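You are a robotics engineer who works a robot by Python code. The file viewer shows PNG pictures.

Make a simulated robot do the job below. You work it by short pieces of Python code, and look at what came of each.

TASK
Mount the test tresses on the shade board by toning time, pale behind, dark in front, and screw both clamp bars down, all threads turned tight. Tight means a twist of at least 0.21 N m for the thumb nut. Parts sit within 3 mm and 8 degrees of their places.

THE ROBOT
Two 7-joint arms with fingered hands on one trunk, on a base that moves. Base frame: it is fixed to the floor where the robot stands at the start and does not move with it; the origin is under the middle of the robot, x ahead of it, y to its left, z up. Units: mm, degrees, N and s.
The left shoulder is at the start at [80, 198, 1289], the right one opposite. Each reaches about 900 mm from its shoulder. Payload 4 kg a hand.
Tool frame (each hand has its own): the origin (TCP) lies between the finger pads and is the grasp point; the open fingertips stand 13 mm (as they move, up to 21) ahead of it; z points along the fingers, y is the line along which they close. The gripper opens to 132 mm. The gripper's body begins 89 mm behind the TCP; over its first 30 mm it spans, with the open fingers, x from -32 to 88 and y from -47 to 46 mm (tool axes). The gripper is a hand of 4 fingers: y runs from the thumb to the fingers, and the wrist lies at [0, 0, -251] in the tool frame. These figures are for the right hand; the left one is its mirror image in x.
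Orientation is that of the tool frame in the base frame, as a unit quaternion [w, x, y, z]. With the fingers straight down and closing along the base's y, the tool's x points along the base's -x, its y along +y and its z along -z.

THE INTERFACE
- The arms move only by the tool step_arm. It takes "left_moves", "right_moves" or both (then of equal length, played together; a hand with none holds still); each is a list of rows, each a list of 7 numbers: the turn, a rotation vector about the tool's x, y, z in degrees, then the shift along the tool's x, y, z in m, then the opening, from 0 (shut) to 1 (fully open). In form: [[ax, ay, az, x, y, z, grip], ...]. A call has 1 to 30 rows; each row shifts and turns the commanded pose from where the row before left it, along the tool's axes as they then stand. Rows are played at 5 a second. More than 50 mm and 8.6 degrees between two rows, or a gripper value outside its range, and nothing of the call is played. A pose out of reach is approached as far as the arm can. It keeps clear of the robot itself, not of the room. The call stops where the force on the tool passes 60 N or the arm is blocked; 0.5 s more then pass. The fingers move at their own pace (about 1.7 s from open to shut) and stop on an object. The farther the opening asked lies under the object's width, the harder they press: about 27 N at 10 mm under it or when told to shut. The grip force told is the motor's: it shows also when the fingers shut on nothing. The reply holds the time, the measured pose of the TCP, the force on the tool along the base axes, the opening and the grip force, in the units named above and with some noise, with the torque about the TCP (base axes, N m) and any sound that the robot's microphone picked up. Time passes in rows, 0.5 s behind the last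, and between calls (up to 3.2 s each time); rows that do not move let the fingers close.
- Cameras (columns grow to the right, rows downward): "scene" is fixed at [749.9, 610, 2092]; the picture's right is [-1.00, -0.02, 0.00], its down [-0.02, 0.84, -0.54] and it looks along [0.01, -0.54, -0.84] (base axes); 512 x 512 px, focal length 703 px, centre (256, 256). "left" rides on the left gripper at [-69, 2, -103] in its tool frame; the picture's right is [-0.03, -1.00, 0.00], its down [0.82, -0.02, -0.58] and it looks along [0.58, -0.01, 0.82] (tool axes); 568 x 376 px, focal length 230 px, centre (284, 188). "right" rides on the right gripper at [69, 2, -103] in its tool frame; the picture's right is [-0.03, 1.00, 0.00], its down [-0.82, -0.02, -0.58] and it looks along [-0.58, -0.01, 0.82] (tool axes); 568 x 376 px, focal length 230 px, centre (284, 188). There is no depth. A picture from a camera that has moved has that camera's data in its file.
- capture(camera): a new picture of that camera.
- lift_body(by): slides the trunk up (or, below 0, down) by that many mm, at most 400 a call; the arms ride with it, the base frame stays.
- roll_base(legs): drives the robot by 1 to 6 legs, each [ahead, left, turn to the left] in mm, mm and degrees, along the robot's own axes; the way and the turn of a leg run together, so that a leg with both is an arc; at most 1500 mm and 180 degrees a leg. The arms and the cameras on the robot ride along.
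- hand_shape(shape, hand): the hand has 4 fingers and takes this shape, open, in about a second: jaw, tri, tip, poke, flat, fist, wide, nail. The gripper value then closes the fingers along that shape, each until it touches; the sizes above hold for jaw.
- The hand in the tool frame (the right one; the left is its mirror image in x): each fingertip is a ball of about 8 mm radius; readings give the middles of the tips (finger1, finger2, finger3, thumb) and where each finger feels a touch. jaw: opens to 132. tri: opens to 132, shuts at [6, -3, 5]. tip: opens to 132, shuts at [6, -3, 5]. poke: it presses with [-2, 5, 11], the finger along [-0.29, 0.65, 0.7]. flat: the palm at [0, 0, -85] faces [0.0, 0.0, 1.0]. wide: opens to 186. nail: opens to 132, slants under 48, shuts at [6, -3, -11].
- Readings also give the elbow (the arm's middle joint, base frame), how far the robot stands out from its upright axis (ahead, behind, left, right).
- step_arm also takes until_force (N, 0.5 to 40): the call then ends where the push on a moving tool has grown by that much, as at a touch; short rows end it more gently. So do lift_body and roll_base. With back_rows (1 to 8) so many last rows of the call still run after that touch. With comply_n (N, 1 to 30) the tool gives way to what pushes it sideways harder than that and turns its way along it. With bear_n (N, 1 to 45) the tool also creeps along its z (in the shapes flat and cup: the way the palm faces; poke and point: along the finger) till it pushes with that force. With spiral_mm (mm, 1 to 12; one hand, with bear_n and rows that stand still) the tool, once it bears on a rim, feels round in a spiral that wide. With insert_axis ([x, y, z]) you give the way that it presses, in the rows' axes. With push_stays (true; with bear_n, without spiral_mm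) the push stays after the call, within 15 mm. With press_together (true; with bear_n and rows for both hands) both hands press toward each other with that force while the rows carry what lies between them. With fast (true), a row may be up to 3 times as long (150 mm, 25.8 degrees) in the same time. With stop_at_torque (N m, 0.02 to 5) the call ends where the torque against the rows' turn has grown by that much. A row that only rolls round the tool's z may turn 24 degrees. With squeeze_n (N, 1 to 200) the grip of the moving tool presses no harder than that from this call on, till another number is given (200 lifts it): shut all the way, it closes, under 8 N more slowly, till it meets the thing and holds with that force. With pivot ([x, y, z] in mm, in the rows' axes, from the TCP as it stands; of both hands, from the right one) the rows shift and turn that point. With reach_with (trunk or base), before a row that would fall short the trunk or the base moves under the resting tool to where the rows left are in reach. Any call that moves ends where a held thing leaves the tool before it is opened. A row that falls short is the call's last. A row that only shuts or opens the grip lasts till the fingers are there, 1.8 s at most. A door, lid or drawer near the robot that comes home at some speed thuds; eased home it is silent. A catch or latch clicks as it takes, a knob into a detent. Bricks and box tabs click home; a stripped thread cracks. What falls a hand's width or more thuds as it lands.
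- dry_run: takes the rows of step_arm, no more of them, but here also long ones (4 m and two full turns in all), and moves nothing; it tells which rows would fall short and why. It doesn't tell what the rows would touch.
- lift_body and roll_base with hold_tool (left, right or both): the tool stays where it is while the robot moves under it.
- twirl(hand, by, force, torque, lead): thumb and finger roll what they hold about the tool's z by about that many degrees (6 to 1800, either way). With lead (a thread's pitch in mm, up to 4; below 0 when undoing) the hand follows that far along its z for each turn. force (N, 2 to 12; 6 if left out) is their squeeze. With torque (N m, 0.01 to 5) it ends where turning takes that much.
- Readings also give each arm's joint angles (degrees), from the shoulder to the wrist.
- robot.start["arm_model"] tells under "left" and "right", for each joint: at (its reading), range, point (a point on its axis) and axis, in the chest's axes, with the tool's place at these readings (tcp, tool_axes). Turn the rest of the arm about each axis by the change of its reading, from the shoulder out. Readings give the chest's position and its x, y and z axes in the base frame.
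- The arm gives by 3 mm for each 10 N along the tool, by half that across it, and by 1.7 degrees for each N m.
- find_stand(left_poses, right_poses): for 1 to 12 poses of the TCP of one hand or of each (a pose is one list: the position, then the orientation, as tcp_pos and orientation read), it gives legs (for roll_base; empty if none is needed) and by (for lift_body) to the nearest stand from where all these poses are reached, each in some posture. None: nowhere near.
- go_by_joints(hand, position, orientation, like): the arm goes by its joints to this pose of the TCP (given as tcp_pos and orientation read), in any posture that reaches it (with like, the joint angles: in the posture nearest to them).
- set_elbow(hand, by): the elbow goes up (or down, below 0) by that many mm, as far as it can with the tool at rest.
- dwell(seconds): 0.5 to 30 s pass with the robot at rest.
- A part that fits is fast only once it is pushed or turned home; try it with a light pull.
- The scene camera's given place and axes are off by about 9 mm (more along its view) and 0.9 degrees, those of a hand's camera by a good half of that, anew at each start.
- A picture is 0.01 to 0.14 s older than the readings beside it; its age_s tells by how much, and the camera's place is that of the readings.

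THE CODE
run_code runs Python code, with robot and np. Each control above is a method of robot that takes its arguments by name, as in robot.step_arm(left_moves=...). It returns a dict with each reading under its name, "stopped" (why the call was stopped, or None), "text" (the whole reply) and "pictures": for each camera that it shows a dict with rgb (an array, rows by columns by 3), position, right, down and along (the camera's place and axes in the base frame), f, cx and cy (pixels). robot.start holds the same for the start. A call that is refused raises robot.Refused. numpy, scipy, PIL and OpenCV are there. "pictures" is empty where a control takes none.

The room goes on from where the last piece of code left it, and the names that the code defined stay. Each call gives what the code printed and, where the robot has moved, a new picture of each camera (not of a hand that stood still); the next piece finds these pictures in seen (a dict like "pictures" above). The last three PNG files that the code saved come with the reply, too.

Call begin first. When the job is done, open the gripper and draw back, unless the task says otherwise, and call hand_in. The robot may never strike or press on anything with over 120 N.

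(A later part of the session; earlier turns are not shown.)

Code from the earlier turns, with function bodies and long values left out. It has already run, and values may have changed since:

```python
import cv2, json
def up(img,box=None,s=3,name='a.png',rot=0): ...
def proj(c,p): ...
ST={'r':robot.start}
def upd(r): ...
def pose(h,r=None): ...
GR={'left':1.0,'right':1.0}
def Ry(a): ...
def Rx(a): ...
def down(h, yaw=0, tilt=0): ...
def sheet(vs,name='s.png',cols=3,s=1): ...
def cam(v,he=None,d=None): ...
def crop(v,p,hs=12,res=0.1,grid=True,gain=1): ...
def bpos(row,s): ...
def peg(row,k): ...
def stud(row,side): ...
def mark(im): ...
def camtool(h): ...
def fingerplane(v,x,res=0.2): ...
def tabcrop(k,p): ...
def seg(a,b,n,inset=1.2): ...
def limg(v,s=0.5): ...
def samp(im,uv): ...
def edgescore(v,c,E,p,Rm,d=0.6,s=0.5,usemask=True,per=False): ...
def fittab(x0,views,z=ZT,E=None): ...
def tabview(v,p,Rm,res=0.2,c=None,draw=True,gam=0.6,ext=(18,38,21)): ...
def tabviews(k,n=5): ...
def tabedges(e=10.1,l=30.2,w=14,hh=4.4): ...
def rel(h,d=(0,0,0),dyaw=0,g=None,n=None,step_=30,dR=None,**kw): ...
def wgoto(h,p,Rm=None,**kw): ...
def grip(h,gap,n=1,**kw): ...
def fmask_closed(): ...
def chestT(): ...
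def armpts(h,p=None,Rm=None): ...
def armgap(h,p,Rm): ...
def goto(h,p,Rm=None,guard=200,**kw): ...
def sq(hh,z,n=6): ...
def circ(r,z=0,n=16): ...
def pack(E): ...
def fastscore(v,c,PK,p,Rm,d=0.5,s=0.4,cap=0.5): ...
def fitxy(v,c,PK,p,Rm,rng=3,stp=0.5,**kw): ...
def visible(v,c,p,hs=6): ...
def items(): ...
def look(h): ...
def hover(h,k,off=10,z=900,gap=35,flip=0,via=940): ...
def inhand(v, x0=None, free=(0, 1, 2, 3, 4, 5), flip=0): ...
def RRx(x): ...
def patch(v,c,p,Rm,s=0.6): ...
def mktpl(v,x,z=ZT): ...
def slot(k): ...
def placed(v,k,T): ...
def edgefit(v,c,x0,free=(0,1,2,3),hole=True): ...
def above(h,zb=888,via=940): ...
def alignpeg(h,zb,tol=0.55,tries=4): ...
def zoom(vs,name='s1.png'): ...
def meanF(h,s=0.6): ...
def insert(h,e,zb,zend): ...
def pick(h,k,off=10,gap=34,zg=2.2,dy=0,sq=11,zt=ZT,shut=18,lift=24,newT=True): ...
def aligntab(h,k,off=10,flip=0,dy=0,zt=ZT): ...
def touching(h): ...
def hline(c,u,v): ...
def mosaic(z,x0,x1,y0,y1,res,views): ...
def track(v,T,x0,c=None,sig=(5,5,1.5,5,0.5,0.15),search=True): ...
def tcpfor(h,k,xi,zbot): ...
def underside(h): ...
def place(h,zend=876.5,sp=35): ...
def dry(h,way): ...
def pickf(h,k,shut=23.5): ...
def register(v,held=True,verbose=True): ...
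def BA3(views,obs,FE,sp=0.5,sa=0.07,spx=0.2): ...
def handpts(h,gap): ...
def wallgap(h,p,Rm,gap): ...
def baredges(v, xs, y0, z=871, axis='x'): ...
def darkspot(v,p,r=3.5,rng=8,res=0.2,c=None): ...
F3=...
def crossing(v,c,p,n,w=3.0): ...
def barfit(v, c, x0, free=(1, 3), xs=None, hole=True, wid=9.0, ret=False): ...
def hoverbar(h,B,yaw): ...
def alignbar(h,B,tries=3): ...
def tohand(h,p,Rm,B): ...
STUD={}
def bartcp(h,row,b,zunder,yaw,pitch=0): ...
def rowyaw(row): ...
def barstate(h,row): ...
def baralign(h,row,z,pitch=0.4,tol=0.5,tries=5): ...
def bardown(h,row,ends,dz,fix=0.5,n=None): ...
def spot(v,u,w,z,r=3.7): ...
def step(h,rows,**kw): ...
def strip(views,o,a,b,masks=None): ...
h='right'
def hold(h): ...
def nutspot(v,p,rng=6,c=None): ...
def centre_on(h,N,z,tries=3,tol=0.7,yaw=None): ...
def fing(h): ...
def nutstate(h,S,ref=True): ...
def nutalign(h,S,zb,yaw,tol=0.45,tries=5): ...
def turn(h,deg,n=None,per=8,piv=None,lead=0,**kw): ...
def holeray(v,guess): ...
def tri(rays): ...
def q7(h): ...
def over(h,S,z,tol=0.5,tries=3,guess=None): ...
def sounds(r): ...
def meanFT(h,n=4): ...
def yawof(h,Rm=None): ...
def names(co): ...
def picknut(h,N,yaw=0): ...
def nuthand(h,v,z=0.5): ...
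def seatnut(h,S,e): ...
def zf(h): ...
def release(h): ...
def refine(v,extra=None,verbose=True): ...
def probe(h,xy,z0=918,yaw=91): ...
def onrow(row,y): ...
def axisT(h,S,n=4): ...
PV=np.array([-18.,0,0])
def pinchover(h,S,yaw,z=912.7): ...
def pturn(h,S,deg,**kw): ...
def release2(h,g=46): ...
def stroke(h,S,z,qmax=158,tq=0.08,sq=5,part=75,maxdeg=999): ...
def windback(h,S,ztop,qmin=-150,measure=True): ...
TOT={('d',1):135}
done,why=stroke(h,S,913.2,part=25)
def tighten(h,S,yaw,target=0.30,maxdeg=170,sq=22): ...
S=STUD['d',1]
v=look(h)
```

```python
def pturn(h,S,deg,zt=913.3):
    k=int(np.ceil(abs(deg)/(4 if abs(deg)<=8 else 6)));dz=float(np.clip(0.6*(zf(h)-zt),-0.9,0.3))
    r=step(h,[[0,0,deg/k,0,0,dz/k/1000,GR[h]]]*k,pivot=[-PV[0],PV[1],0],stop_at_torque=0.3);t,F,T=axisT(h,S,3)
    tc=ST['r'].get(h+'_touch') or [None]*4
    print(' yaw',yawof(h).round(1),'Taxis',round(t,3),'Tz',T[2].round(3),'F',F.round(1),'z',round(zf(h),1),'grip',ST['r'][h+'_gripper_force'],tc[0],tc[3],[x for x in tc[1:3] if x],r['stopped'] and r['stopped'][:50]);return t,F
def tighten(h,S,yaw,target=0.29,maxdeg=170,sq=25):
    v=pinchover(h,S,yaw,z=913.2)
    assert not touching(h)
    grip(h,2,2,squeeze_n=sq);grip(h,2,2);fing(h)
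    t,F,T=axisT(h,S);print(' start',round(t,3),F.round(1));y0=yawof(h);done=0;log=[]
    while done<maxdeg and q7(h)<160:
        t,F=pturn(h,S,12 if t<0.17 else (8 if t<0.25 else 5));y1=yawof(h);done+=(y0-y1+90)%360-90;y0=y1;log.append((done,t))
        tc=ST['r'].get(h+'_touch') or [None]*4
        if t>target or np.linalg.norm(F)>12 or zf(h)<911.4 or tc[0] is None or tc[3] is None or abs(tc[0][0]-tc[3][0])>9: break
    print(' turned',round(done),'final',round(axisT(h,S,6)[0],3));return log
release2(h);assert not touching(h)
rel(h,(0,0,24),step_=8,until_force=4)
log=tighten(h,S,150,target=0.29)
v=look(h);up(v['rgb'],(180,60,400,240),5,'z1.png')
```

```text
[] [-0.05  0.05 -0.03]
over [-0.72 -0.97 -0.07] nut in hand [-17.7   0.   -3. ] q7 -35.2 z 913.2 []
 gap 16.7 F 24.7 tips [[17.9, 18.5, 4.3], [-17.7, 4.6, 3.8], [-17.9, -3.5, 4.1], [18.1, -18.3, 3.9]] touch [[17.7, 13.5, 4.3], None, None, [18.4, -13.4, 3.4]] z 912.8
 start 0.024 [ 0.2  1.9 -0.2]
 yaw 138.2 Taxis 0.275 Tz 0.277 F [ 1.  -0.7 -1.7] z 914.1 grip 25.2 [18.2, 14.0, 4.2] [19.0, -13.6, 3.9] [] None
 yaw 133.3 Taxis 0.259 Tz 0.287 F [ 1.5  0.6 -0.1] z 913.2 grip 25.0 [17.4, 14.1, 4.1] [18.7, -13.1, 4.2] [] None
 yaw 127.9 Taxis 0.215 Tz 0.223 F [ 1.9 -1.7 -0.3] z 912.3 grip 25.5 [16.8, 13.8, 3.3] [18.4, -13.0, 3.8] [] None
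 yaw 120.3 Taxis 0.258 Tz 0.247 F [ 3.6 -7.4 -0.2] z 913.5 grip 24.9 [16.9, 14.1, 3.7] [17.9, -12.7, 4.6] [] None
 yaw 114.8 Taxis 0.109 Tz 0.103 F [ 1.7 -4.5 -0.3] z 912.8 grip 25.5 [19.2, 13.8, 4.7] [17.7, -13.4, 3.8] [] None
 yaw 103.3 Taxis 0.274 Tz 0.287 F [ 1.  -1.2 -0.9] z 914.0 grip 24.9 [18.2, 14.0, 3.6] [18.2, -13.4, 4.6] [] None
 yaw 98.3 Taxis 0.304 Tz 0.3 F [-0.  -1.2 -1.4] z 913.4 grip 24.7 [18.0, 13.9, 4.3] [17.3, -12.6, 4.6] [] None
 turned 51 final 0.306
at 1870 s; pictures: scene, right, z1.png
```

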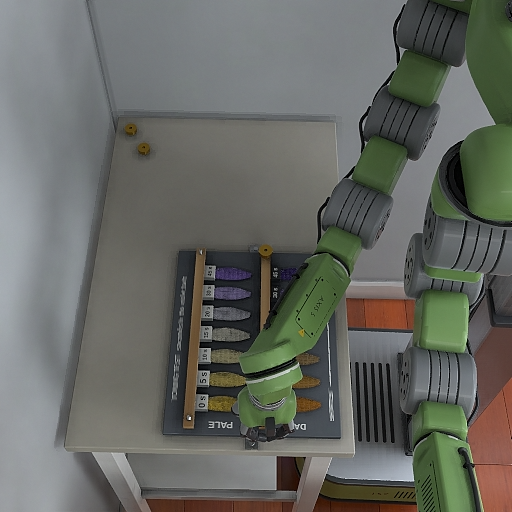

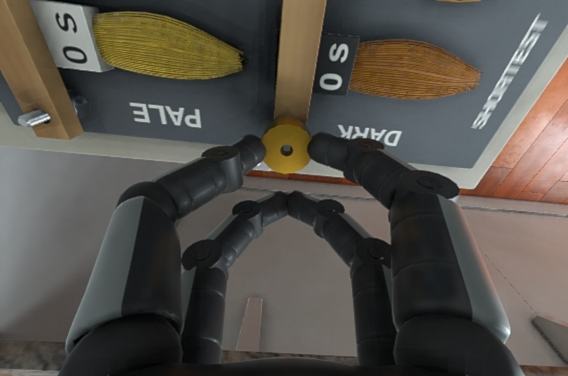

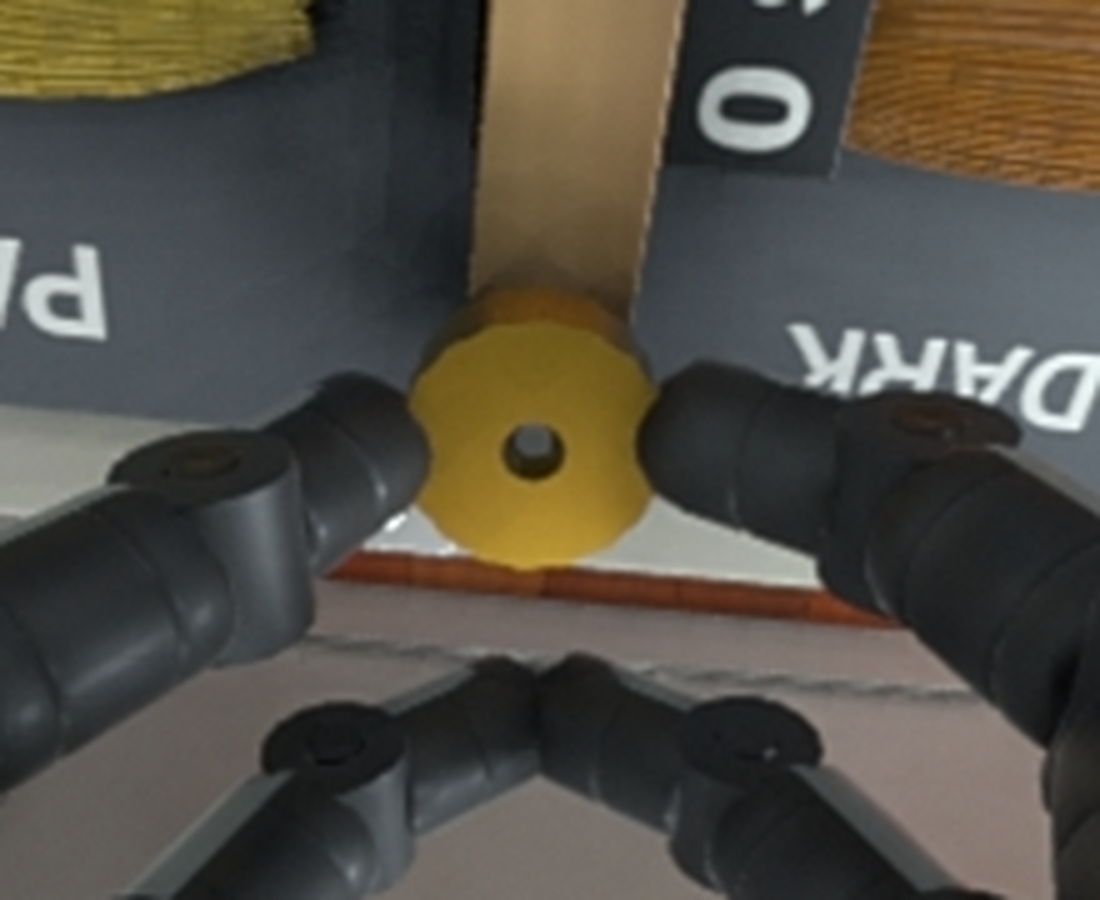

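```python
release2(h);assert not touching(h)
rel(h,(0,0,28),step_=9,until_force=4)
wgoto(h,[800,-100,955],down(h,60),g=26/132,step_=40)
N=F3['C'].copy();N[2]=874.4
for yw in (0,-15,15): print(yw,wallgap(h,np.r_[N[:2],874],down(h,yw),26))
print(dry(h,[(np.r_[N[:2],930],down(h,0)),(np.r_[N[:2],874],down(h,0))]))
wgoto(h,[960,-400,945],down(h,0),step_=40)
v=look(h);print(nutspot(v,N),nutspot(v,F3['D']));print(ST['r']['chest position'],ST['r']['right_joint angles'])
```

```text
[] [-0.46  0.06  0.1 ]
0 (9, 44, np.float64(860.5))
-15 (11, 44, np.float64(860.5))
15 (11, 44, np.float64(860.5))
6 every row is in reach
None
(array([1026.61470833, -468.87573911,  874.4       ]), 0.31749293208122253) (array([1065.24740673, -520.30130504,  874.51960292]), 0.2284783571958542)
[403.6, -120.7, 1376.9] [9.9, 12.3, 35.8, 61.6, 124.4, 141.8, 24.9]
at 1880 s; pictures: scene, right
```

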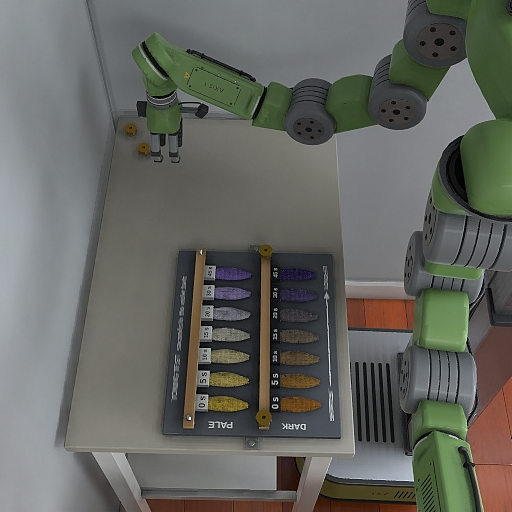

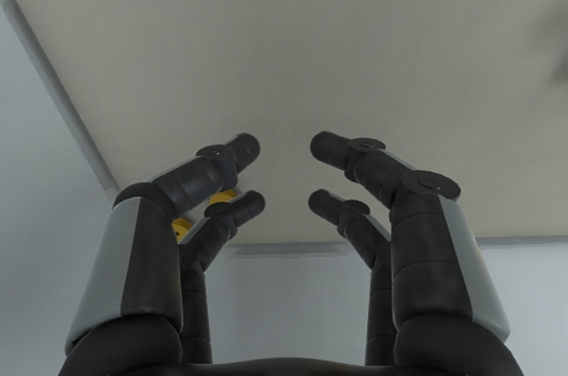

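```python
print(wallgap(h,np.r_[N[:2],874],down(h,-30),26))
wgoto(h,[N[0]-30,N[1]+10,915],down(h,-30),step_=20)
v=look(h);print(nutspot(v,N))
r=wgoto(h,[N[0]-1,N[1],897],down(h,-30),step_=6,until_force=4);print(r['stopped'])
assert not r['stopped']
n=picknut(h,N,yaw=-30)
```

```text
(15, 44, np.float64(860.5))
(array([1028.50001088, -463.92658902,  874.4       ]), 0.6468952298164368)
None
 nut [1028.  -463.5  874.4] move [ 0.11 -1.12 -6.  ]
 nut [1028.5 -463.3  874.4] move [ 1.19 -0.81 -0.66]
 nut [1028.2 -464.1  874.4] move [ 0.4  -0.2  -0.58]
 nut [1028.2 -464.2  874.4] move [  0.37  -0.25 -11.57]
 nut [1028.1 -463.2  874.4] move [-0.13  0.57  0.7 ]
STOPPED stopped in row 5 (right hand): the force on the tool changed by as much as was asked; the commanded pose now lies on the row's line, as far along as the tool got
touch [1030.6 -465.7  875. ]
[-1.50383015  0.99694233  0.5       ]
 gap 0.6 F 4.8 tips [[17.3, 7.5, 5.4], [-17.8, 6.2, 4.7], [-18.6, -7.2, 5.0], [19.0, -6.3, 4.2]] touch [[13.9, 3.2, 5.6], [-13.7, 3.6, 5.2], [-13.8, -4.0, 4.9], [14.5, -3.8, 5.1]] z 875.0
[ 0.29729443 -0.49274273  0.5       ]
[0.12, -0.06, -0.47]
[ 0.3146513  -0.47352047  0.5       ]
 gap 0.6 F 4.7 tips [[17.3, 7.5, 5.4], [-17.8, 6.2, 4.7], [-18.6, -7.2, 5.0], [19.0, -6.3, 4.2]] touch [[14.4, 4.4, 5.4], [-14.0, 2.4, 5.5], [-14.2, -3.7, 4.9], [14.4, -4.2, 5.3]] z 882.2
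at 1897 s; pictures: scene, right, z1.png
```

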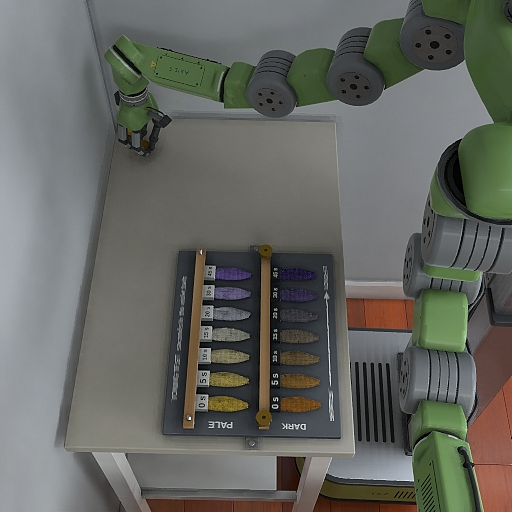

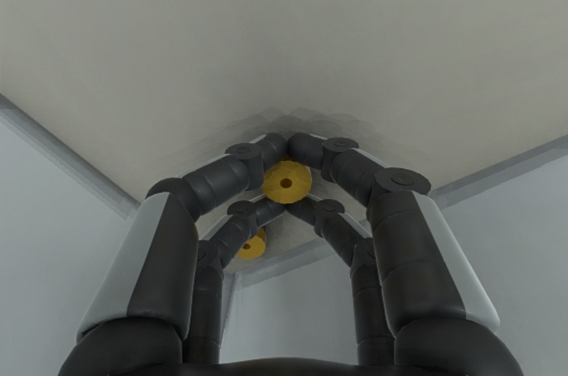

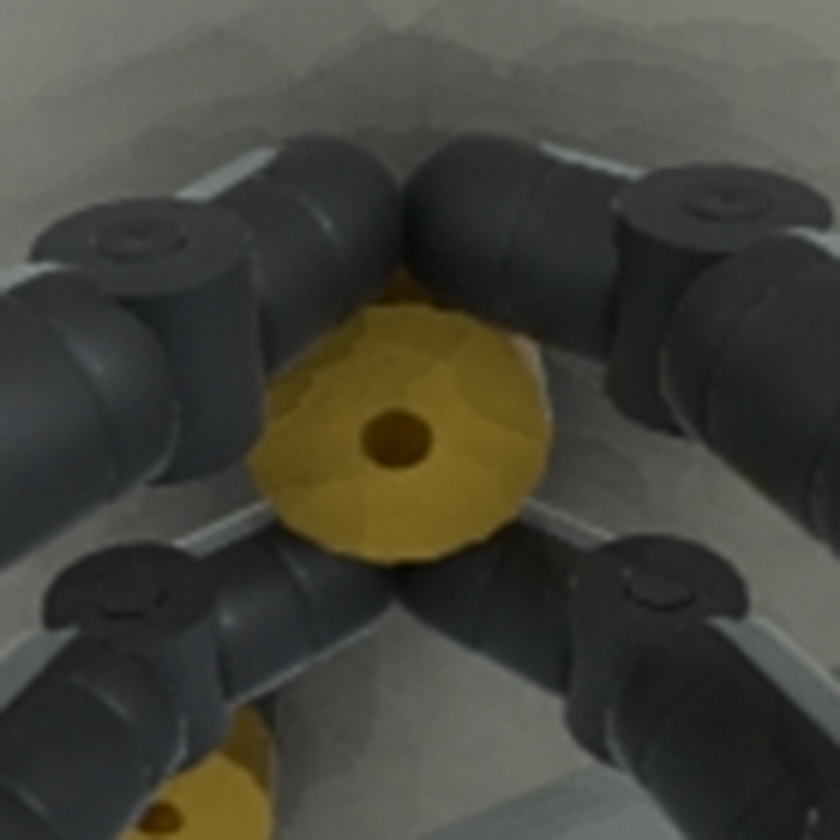

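```python
rel(h,(-15,5,20),step_=8)
wgoto(h,[950,-350,912],down(h,10),step_=20)
wgoto(h,[950,-230,945],down(h,60),step_=20)
v=look(h);print(nuthand(h,v));fing(h)
S=STUD['p',1]
print(ST['r']['chest position'])
r=robot.lift_body(by=-90,hold_tool='both');upd(r);print(r['stopped'],r['chest position'],r['right_tcp_pos'],r['left_tcp_pos'],r['right_elbow'],r['left_elbow'])
for dd in (0,10,20,30):
    print(dd,dry(h,[(np.r_[900,50,940],down(h,90)),(np.r_[S+dd*np.array([.61,.79]),913],down(h,90))]))
```

```text
[ 0.34269981 -0.53033657  0.5       ]
 gap 0.6 F 4.7 tips [[17.3, 7.5, 5.4], [-17.8, 6.2, 4.7], [-18.6, -7.2, 5.0], [18.5, -6.4, 3.6]] touch [[14.0, 3.5, 5.1], [-13.6, 2.8, 5.1], [-14.0, -4.5, 5.2], [14.5, -3.1, 4.5]] z 943.3
[403.0, -118.8, 1370.0]
None [402.9, -119.9, 1360.2] [951.8, -232.8, 944.6] [518.9, 491.3, 1026.5] [659.1, -287.2, 1112.7] [491.9, 203.1, 1165.3]
5 right hand would fall short: row 5 (row 5: the arm is stretched; short by 17.0 mm and 0.0 degrees; the last pose is in reach with the trunk moved by -50.0 mm; with reach_with the robot looks for a place from which the rows are in reach)
0 None
5 right hand would fall short: row 5 (row 5: the arm is stretched; short by 31.0 mm and 0.0 degrees; the last pose is in reach with the trunk moved by -100.0 mm; with reach_with the robot looks for a place from which the rows are in reach)
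10 None
5 right hand would fall short: row 5 (row 5: the arm is stretched; short by 42.0 mm and 0.0 degrees; the last pose is in reach with the trunk moved by -200.0 mm; with reach_with the robot looks for a place from which the rows are in reach)
20 None
5 right hand would fall short: row 5 (row 5: the arm is stretched; short by 55.0 mm and 0.0 degrees; no clear posture reaches the last pose from here; it does with the base 71.0 mm ahead and 71.0 to the left; it does with the tool turned by [21.0, -21.0, 0.0] degrees about the base axes; with reach_with the robot looks for a place from which the rows are in reach)
30 None
at 1905 s; pictures: scene, right
```

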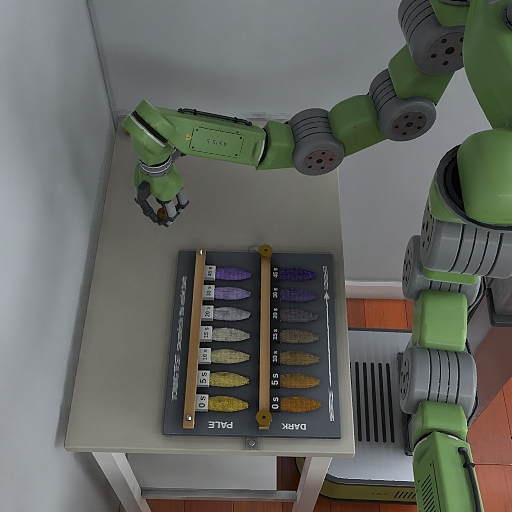

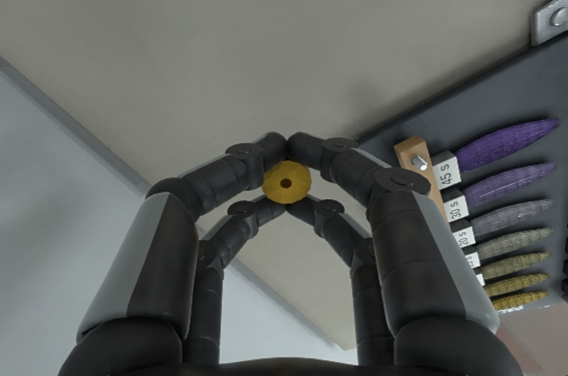

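```python
print([l for l in r['text'].split('\n') if 'trunk' in l or 'lift' in l or 'short' in l])
rel('left',(0,0,70),step_=25)
rel(h,(0,0,90),step_=15)
print(ST['r']['chest position'],ST['r']['right_tcp_pos'],ST['r']['left_tcp_pos'])
r=robot.lift_body(by=-95);upd(r);print(r['stopped'],r['chest position'],r['right_tcp_pos'],r['left_tcp_pos'],r['right_elbow'],r['left_elbow'],r['trunk travel left (down, up)'])
v=look(h);print(nuthand(h,v));fing(h)
for dd in (0,10):
    print(dd,dry(h,[(np.r_[900,50,940],down(h,90)),(np.r_[S+dd*np.array([.61,.79]),913],down(h,90))]))
```

```text
['trunk travel left (down, up): [-771.0, 69.0]']
['left hand out of reach, approached as far as the arm can: row 2 (row 2: joint 3, 6 at its end (1 is at the shoulder); short by 3.0 mm and 0.0 degrees)']
[403.0, -119.6, 1383.1] [951.3, -231.9, 1034.8] [521.0, 493.6, 1068.9]
None [402.4, -118.8, 1290.5] [951.0, -232.7, 941.4] [519.9, 493.1, 974.3] [663.9, -286.2, 1088.1] [489.6, 206.6, 1115.3] [-698.0, 142.0]
[ 0.33122234 -0.56808777  0.5       ]
 gap 0.6 F 5.0 tips [[17.3, 7.5, 5.4], [-17.8, 6.2, 4.7], [-18.6, -7.2, 5.0], [18.5, -6.4, 3.6]] touch [[14.2, 3.6, 5.3], [-13.8, 3.3, 4.0], [-14.0, -4.1, 4.9], [14.0, -3.3, 4.1]] z 941.2
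5 every row is in reach
0 None
5 every row is in reach
10 None
at 1909 s; pictures: scene, right, left
```

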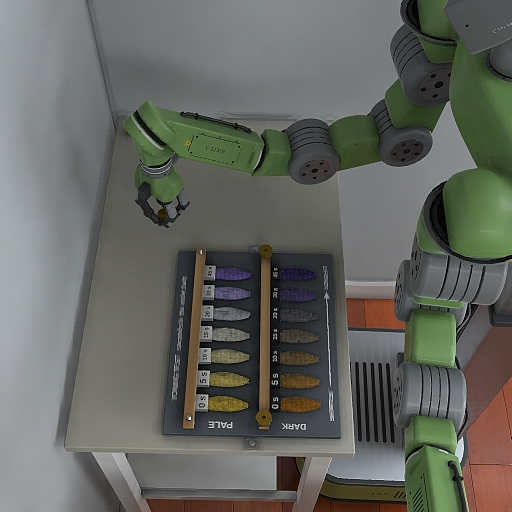

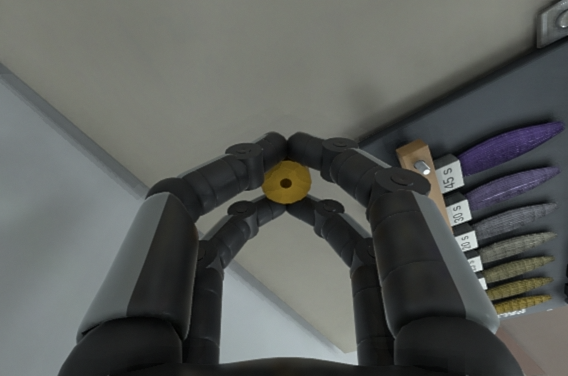

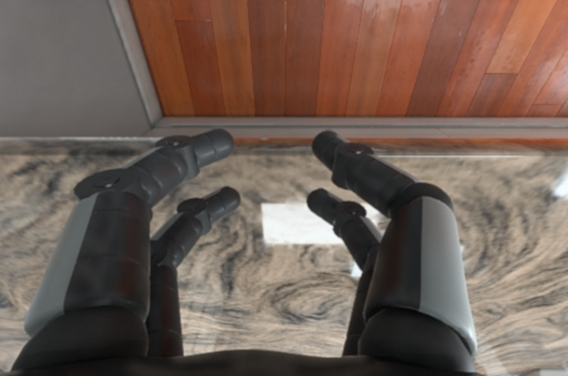

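```python
wgoto(h,[900,0,940],down(h,100),step_=25)
wgoto(h,[S[0],S[1]-30,936],down(h,130),step_=20)
print(ST['r']['chest position'],ST['r']['right_joint angles'])
wgoto(h,[S[0],S[1],932],down(h,130),step_=10)
v,p,Rm,n,e=nutalign(h,S,912,130)
print(ST['r']['right_joint angles'],ST['r']['chest position'],ST['r']['right_elbow'])
```

```text
[402.7, -117.5, 1298.2] [-50.4, 47.6, 24.5, 28.8, 135.7, 125.6, -33.5]
  nut in hand [ 0.36 -0.75  0.5 ] err [  1.14  -1.27 921.24] d [ 0.3  -1.55 -0.11] F [-0.2, 0.4, 0.0] T [0.03, 0.01, -0.01] touch [1, 1, 1, 1] q7 -27.2
  nut in hand [ 0.35 -0.75  0.5 ] err [ -0.4   -0.16 912.37] d [ 0.51 -1.08 -0.62] F [-0.2, 0.9, -0.7] T [-0.01, -0.02, 0.04] touch [1, 1, 1, 1] q7 -26.0
[-52.2, 62.2, 8.5, 23.8, 141.4, 115.8, -26.0] [402.5, -118.5, 1291.9] [676.5, -65.2, 1193.4]
at 1918 s; pictures: scene, right
```

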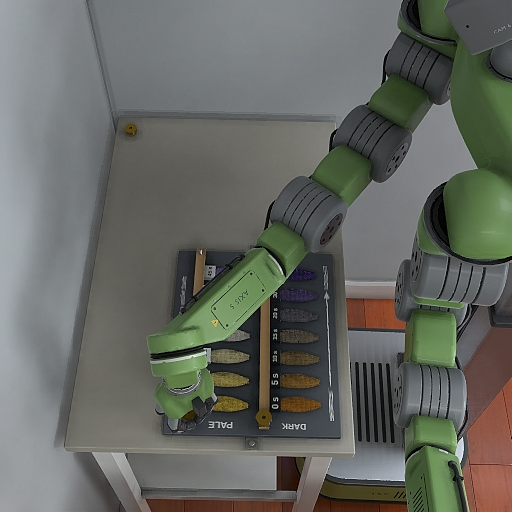

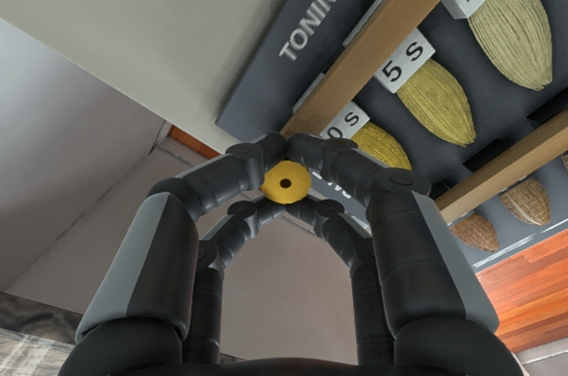

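```python
v,p,Rm,n,e=seatnut(h,S,e)
def startthread(h,S,v,p,n,e):
    tot=0
    for i in range(4):
        if q7(h)>120 or p[2]<912.8: break
        r=turn(h,45,piv=n,bear_n=2,stop_at_torque=0.12);tot+=45
        print(r['stopped'],r['short'],pose(h)[0],r['right_wrist_force'],r['right_ft_torque'])
        v,p,Rm,n,e=nutstate(h,S)
        if r['stopped'] or np.hypot(*e[:2])>2: break
    fing(h);print(meanF(h))
    up(v['rgb'],(180,80,400,260),5,'z1.png');return tot,e
tot,e=startthread(h,S,v,p,n,e)
```

```text
nut in hand [ 0.35 -0.76  0.5 ] err [ -0.17   0.29 910.28] d [ 0.24 -2.08 -0.01] F [0.2, -0.3, -0.2] T [-0.04, 0.04, 0.0] touch [1, 1, 1, 1] q7 -25.7
[ 0.06  0.38 -0.48] None
  nut in hand [ 0.35 -0.77  0.5 ] err [ -0.2    0.05 908.41] d [ 0.91 -1.4  -0.32] F [0.2, 0.2, -0.6] T [-0.02, 0.01, 0.01] touch [1, 1, 1, 1] q7 -25.5
[ 0.05  0.08 -0.24] None
  nut in hand [ 0.36 -0.76  0.5 ] err [  0.4   -0.16 907.1 ] d [ 0.03 -1.45 -0.04] F [0.8, 0.4, -0.4] T [-0.02, 0.04, 0.0] touch [1, 1, 1, 1] q7 -25.3
[ 0.25 -0.23 -0.23] None
  nut in hand [ 0.35 -0.76  0.5 ] err [  0.52   0.24 904.68] d [ 0.42 -1.12 -0.31] F [0.3, 1.0, -0.7] T [0.0, 0.03, 0.01] touch [1, 1, 1, 1] q7 -24.9
[-0.18 -0.12 -0.4 ] None
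  nut in hand [ 0.36 -0.76  0.5 ] err [  0.16   0.14 903.37] d [ 0.8  -1.77 -0.7 ] F [-0.7, 0.4, -1.7] T [0.0, 0.0, 0.0] touch [1, 1, 1, 1] q7 -24.9
[ 0.39 -0.3  -0.72] None
  nut in hand [ 0.35 -0.7   0.5 ] err [  0.2    0.47 901.73] d [-0.08 -1.45 -0.24] F [0.0, 0.2, 0.1] T [0.03, 0.03, 0.0] touch [1, 1, 1, 1] q7 -24.5
[-0.03 -0.61 -0.42] None
  nut in hand [ 0.19 -0.79  0.5 ] err [  0.1    0.04 900.01] d [ 0.75 -1.32 -0.33] F [0.5, -0.6, -2.4] T [-0.02, 0.02, -0.03] touch [1, 1, 1, 1] q7 -24.4
[ 0.2  -0.95 -1.56] None
None False [864.9 179.3 914.8] [-0.8, -4.0, 0.3] [-0.02, -0.02, 0.03]
  nut in hand [ 0.24 -0.85  0.5 ] err [  0.28   0.22 900.17] d [ 0.47 -0.5  -0.56] F [-0.3, -3.2, 1.1] T [0.02, 0.01, 0.05] touch [1, 1, 1, 1] q7 20.0
None False [865.8 180.5 913.8] [0.2, -2.7, -0.1] [0.0, -0.03, 0.02]
  nut in hand [ 0.41 -1.61  0.5 ] err [  0.89   0.21 899.31] d [ 0.44 -0.16 -0.78] F [0.2, -3.2, 0.5] T [0.01, -0.03, 0.05] touch [1, 0, 1, 1] q7 64.7
None False [866.  179.9 912.7] [-0.8, -2.3, 0.2] [-0.02, -0.03, 0.03]
  nut in hand [ 0.6  -2.21  0.5 ] err [  1.14  -0.48 898.81] d [0.86 0.01 0.31] F [-0.1, -2.3, 1.7] T [-0.03, -0.03, 0.0] touch [1, 0, 1, 1] q7 109.9
 gap 0.7 F 4.8 tips [[18.2, 5.1, 3.9], [-17.5, 5.5, 4.1], [-17.9, -6.9, 3.6], [18.5, -6.4, 3.6]] touch [[14.9, 2.4, 4.0], None, [-14.7, -3.9, 4.4], [15.2, -3.7, 3.8]] z 912.7
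[-0.11 -1.76  0.83]
at 1937 s; pictures: scene, right, z1.png
```

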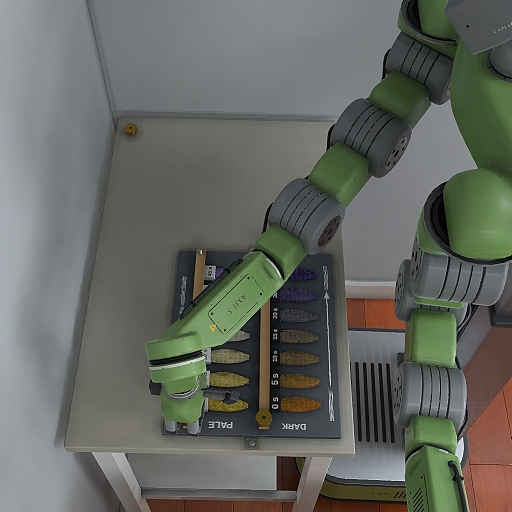

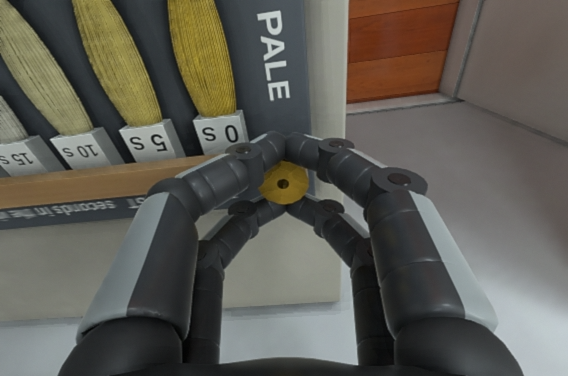

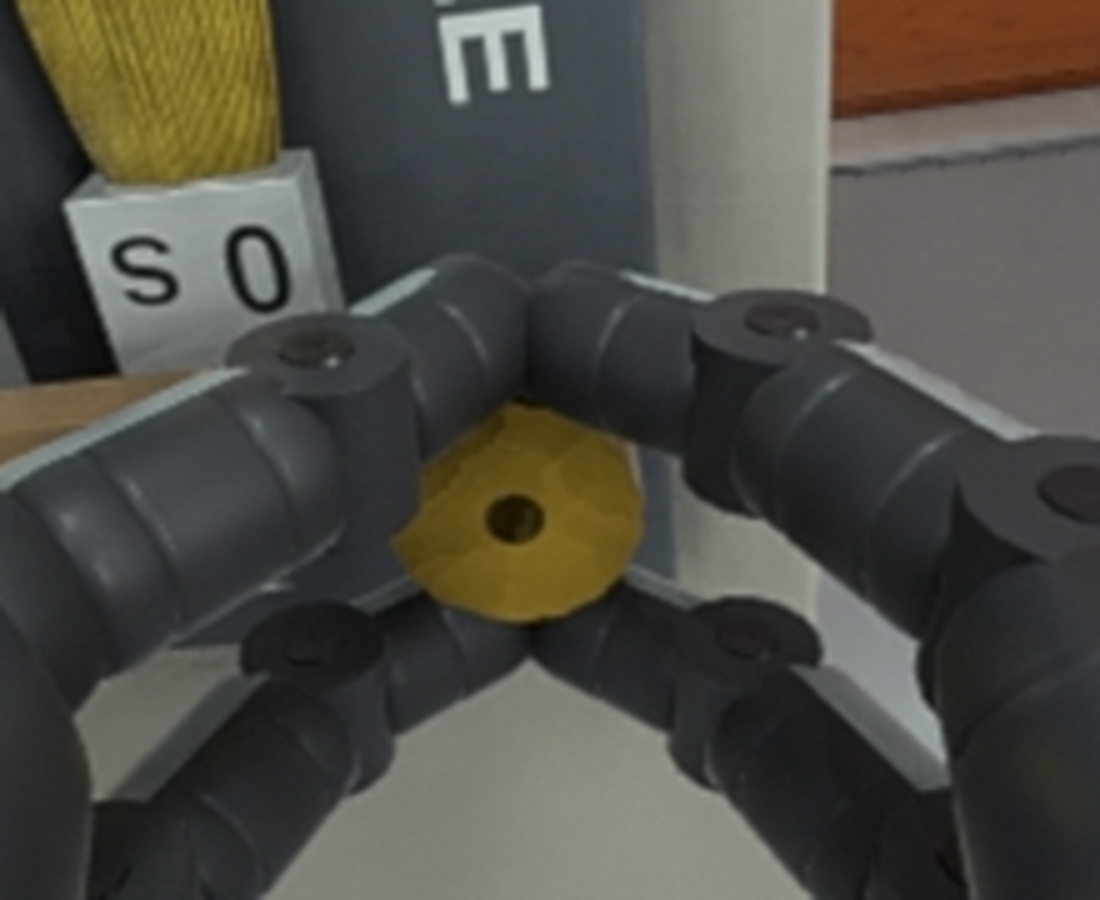

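```python
release(h);x=windback(h,S,914);TOT['p',1]=tot
def rundown(h,S,x,zend,key):
    for k in range(6):
        need=(x[2]-zend)*360
        if need<50: break
        done,why=stroke(h,S,max(x[2]-0.3,913.3),maxdeg=need);TOT[key]+=done
        release(h);x=windback(h,S,x[2]-done/360)
        if why=='torque': break
    return x
x=rundown(h,S,x,911.15,('p',1));print(TOT)
```

```text
nut top [864.69 179.13 914.14] [0.1  0.08 0.1  0.16] yaw -104.0 q7 -148.6
   None 74 z914.2 Fz-1.2 T0.04 n4 | 150 z914.2 Fz0.2 T0.06 n3 | 225 z914.0 Fz-0.2 T0.02 n3 | 300 z913.8 Fz1.1 T0.03 n4
 nut top [864.64 179.08 913.28] [0.14 0.1  0.08 0.18] yaw -108.0 q7 -147.1
   None 75 z913.5 Fz0.8 T0.00 n3 | 150 z911.7 Fz-0.6 T0.02 n3 | 225 z912.4 Fz-0.1 T0.01 n3 | 300 z912.0 Fz-2.0 T0.06 n3
 nut top [864.65 179.09 912.5 ] [0.12 0.07 0.04 0.1 ] yaw -109.0 q7 -145.4
   None 75 z912.4 Fz0.0 T0.06 n2 | 150 z912.7 Fz-0.1 T0.05 n3 | 225 z913.0 Fz-1.1 T0.04 n3 | 300 z912.6 Fz-1.9 T0.02 n3
 nut top [864.64 179.07 911.74] [0.13 0.02 0.05 0.14] yaw -108.0 q7 -144.9
   None 74 z912.7 Fz0.8 T0.04 n3 | 150 z913.0 Fz-0.1 T0.02 n3 | 212 z913.2 Fz-0.8 T0.01 n2
 nut top [864.59 179.11 911.25] [0.06 0.1  0.17 0.16] yaw -107.0 q7 -146.3
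{('d', 1): np.float64(1515.0733124935887), ('p', 1): np.float64(1248.5344198314654)}
at 2031 s; pictures: scene, right
```

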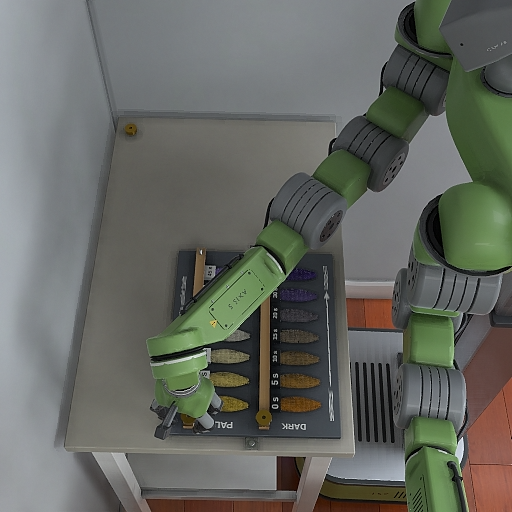

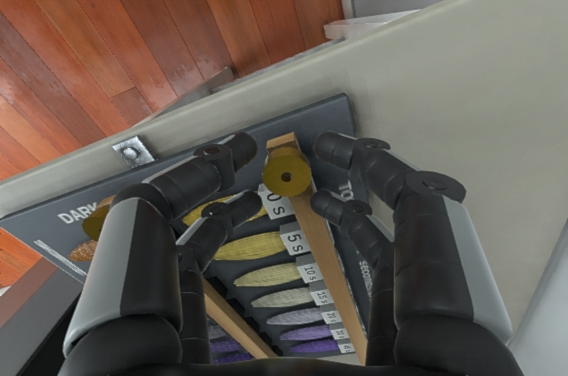

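```python
rel(h,(-5,-5,30),step_=10,until_force=4)
wgoto(h,[860,0,965],down(h,150),step_=40)
wgoto(h,[870,-200,975],down(h,60),step_=40)
wgoto(h,[880,-350,985],down(h,0),step_=40)
vs=[];ss=[]
for shp,gs in [('poke',[132,0]),('flat',[132,0])]:
    r=robot.hand_shape(shape=shp,hand=h);upd(r);GR[h]=1.0
    for g in gs:
        grip(h,g,3,squeeze_n=5);print(shp,g);fing(h);vs.append(look(h));ss.append(robot.capture(camera='scene')['pictures']['scene']['rgb'][30:200,130:300])
sheet(vs,'z1.png',2,1.3);sheet(ss,'z2.png',4,2.5)
```

```text
['right hand out of reach, approached as far as the arm can: row 1 (row 1: joint 3, 6 at its end (1 is at the shoulder); short by 20.0 mm and 7.0 degrees)']
poke 132
 gap 0.1 F 0.2 tips [[17.7, 10.5, -33.5], [-18.4, 10.4, -32.9], [-17.1, -11.2, -32.9], [-0.1, 0.4, 5.6]] touch None z 973.8
poke 0
 gap 0.1 F 0.1 tips [[17.7, 10.5, -33.5], [-18.4, 10.4, -32.9], [-17.1, -11.2, -32.9], [-0.1, 0.4, 5.6]] touch None z 973.8
flat 132
 gap 0.1 F 0.1 tips [[18.5, 20.0, 15.2], [-18.4, 8.9, 13.8], [-18.4, -9.3, 14.1], [9.4, 23.5, 2.2]] touch None z 973.8
flat 0
 gap 0.1 F 0.2 tips [[18.5, 20.0, 15.2], [-18.4, 8.9, 13.8], [-18.4, -9.3, 14.1], [9.4, 23.5, 2.2]] touch None z 973.8
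at 2047 s; pictures: scene, right, z1.png, z2.png
```

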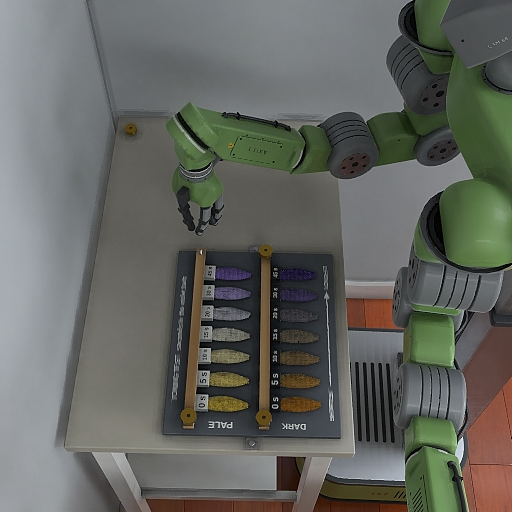

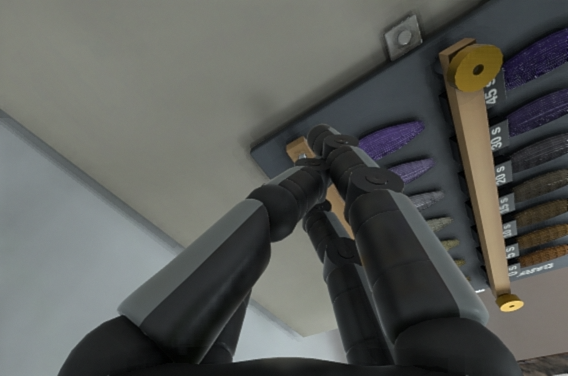

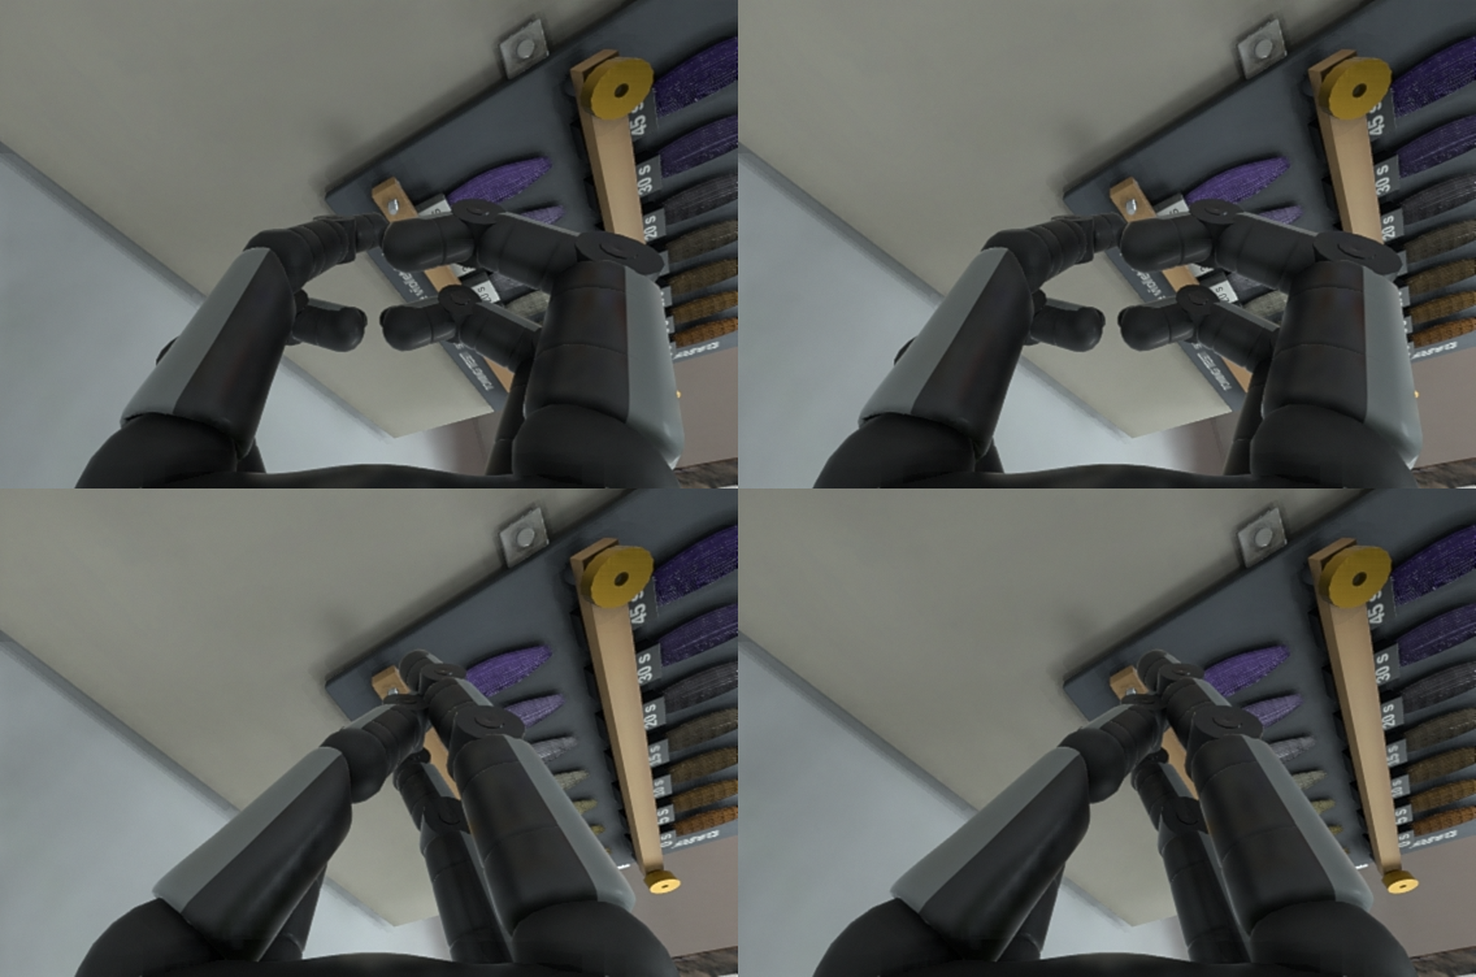

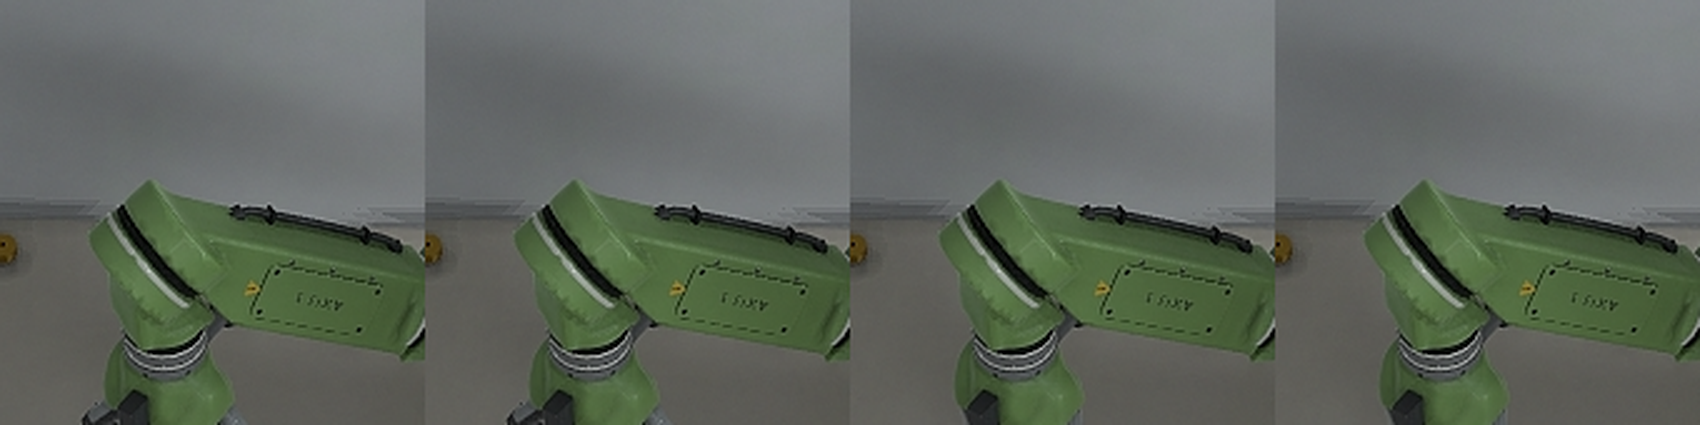

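```python
r=robot.hand_shape(shape='poke',hand=h);upd(r);GR[h]=1.0
r=robot.lift_body(by=70);upd(r);print(r['chest position'],r['right_tcp_pos'],r['left_tcp_pos'])
def pokepts():
    pts=[((0,0.4,5.6),8),((7,-15.5,-11),10),((14,-42,-42),12),((18,-36,-90),13)]
    for x,sy in ((18,1),(-18,1),(-18,-1)):
        pts+=[((x,sy*10.5,-33),9),((x,sy*34,-33),11),((x,sy*56,-50),13),((x,sy*36,-90),13)]
    for x in (-25,25):
        for y in (-37,37): pts+=[((x,y,-100),11),((x,y,-170),13)]
    pts+=[((75,0,-110),28),((-45,0,-135),25),((0,0,-200),48),((0,0,-255),62)]
    return np.array([p for p,r in pts],float),np.array([r for p,r in pts])
PQ,PR=pokepts()
def pokegap(tip,Rm):
    p=tip-Rm@PQ[0];w=PQ@Rm.T+p
    return np.array([(1108-w[:,0]-PR).min(),(w[:,1]-PR+570).min(),(w[1:,2]-PR[1:]).min()-860.4]),p
D=F3['D'].copy();D[2]=874.4
def lean(yaw,pitch,roll): return Rx(-roll)@Ry(-pitch)@down(h,yaw)
for name,tip in [('top',D+[0,0,7]),('behind',np.r_[D[:2]+24*np.array([.6,-.8]),871]),('behind x',np.r_[D[:2]+24*np.array([.94,-.34]),871]),('behind y',np.r_[D[:2]+24*np.array([.2,-.98]),871])]:
    res=[]
    for yaw in range(-60,91,10):
        for pi in range(0,46,3):
            for ro in range(0,46,3):
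                g,p=pokegap(tip,lean(yaw,pi,ro));res.append((min(g[0],g[1],g[2]+4)-0.08*np.hypot(pi,ro),yaw,pi,ro,g.round(1)))
    res.sort(key=lambda t:-t[0]);print(name);[print('  ',t[1:]) for t in res[:4]]
```

```text
[402.9, -120.1, 1340.9] [873.6, -199.5, 1043.2] [520.1, 492.6, 1042.5]
top
   (0, 21, 33, array([25.2, 19.9, 15.8]))
   (10, 21, 30, array([22.5, 19.3, 18.6]))
   (10, 21, 33, array([22.5, 22.3, 15.2]))
   (10, 24, 30, array([24.9, 18.6, 16.5]))
behind
   (10, 21, 36, array([8.1, 6.3, 1.3]))
   (0, 21, 36, array([10.8,  4.9,  1.7]))
   (10, 18, 33, array([3.6, 3.8, 6.7]))
   (0, 24, 36, array([15.7,  4.8,  0.1]))
behind x
   (0, 24, 30, array([7.5, 7.5, 7. ]))
   (0, 24, 33, array([ 7.5, 11.6,  3.8]))
   (0, 27, 30, array([9.7, 7.3, 5.5]))
   (0, 30, 30, array([11.2,  7. ,  3.7]))
behind y
   (10, 15, 39, array([5.5, 6.5, 1.3]))
   (20, 18, 39, array([6.8, 7. , 1.1]))
   (30, 24, 36, array([6.6, 5.3, 1.1]))
   (0, 15, 39, array([4.9, 4.8, 0.7]))
at 2049 s; pictures: scene, right, left
```

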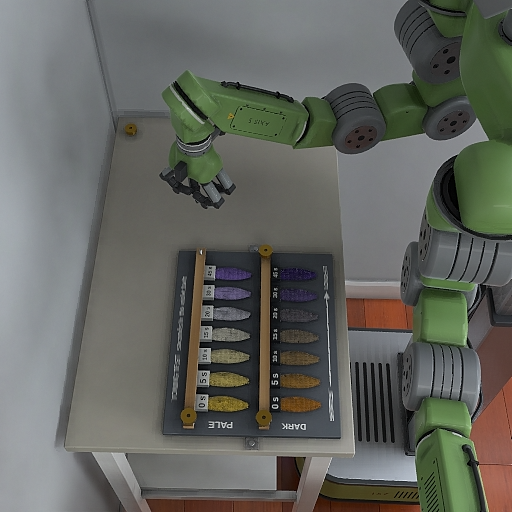

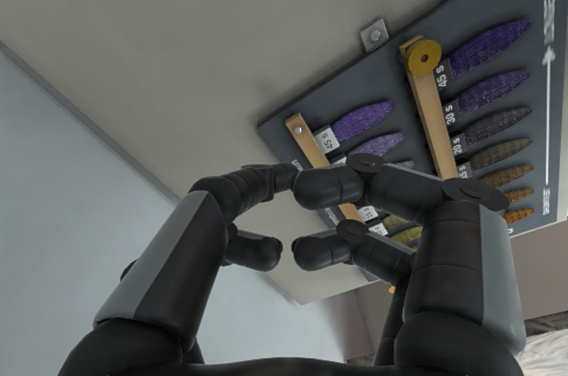

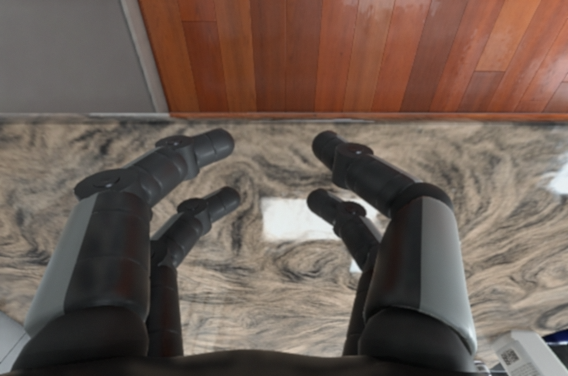

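```python
RL=lean(0,21,30)
def tcpfor(tip,Rm): return np.array(tip,float)-Rm@PQ[0]
wgoto(h,[940,-330,960],down(h,0),step_=30)
print(dry(h,[(tcpfor([1010,-460,915],RL),RL),(tcpfor(D+[0,0,7],RL),RL),(tcpfor(D+[-60,60,7],RL),RL)]))
r=wgoto(h,tcpfor([1010,-460,915],RL),RL,step_=20);print(r['short'],ST['r']['right_joint angles'],ST['r']['right_elbow'])
v=look(h);print(nutspot(v,D),pokegap(D+[0,0,7],RL)[0])
im=v['rgb'].copy()
for P,Q in [([1108,-570,860.4],[1108,-300,860.4]),([1108,-570,860.4],[900,-570,860.4])]:
    for t in np.linspace(0,1,40):
        uv=proj(cam(v),np.array(P)*(1-t)+np.array(Q)*t);cv2.circle(im,(int(uv[0]),int(uv[1])),1,(255,0,0),-1)
up(im,None,2,'z1.png')
```

```text
4 every row is in reach
None
False [2.9, -1.1, 42.1, 65.4, 123.1, 98.1, 49.5] [615.3, -327.1, 1072.5]
(array([1066.23252941, -521.46133731,  874.4       ]), 0.5961897373199463) [25.18165178 15.78758742 18.82186505]
at 2054 s; pictures: scene, right, z1.png
```

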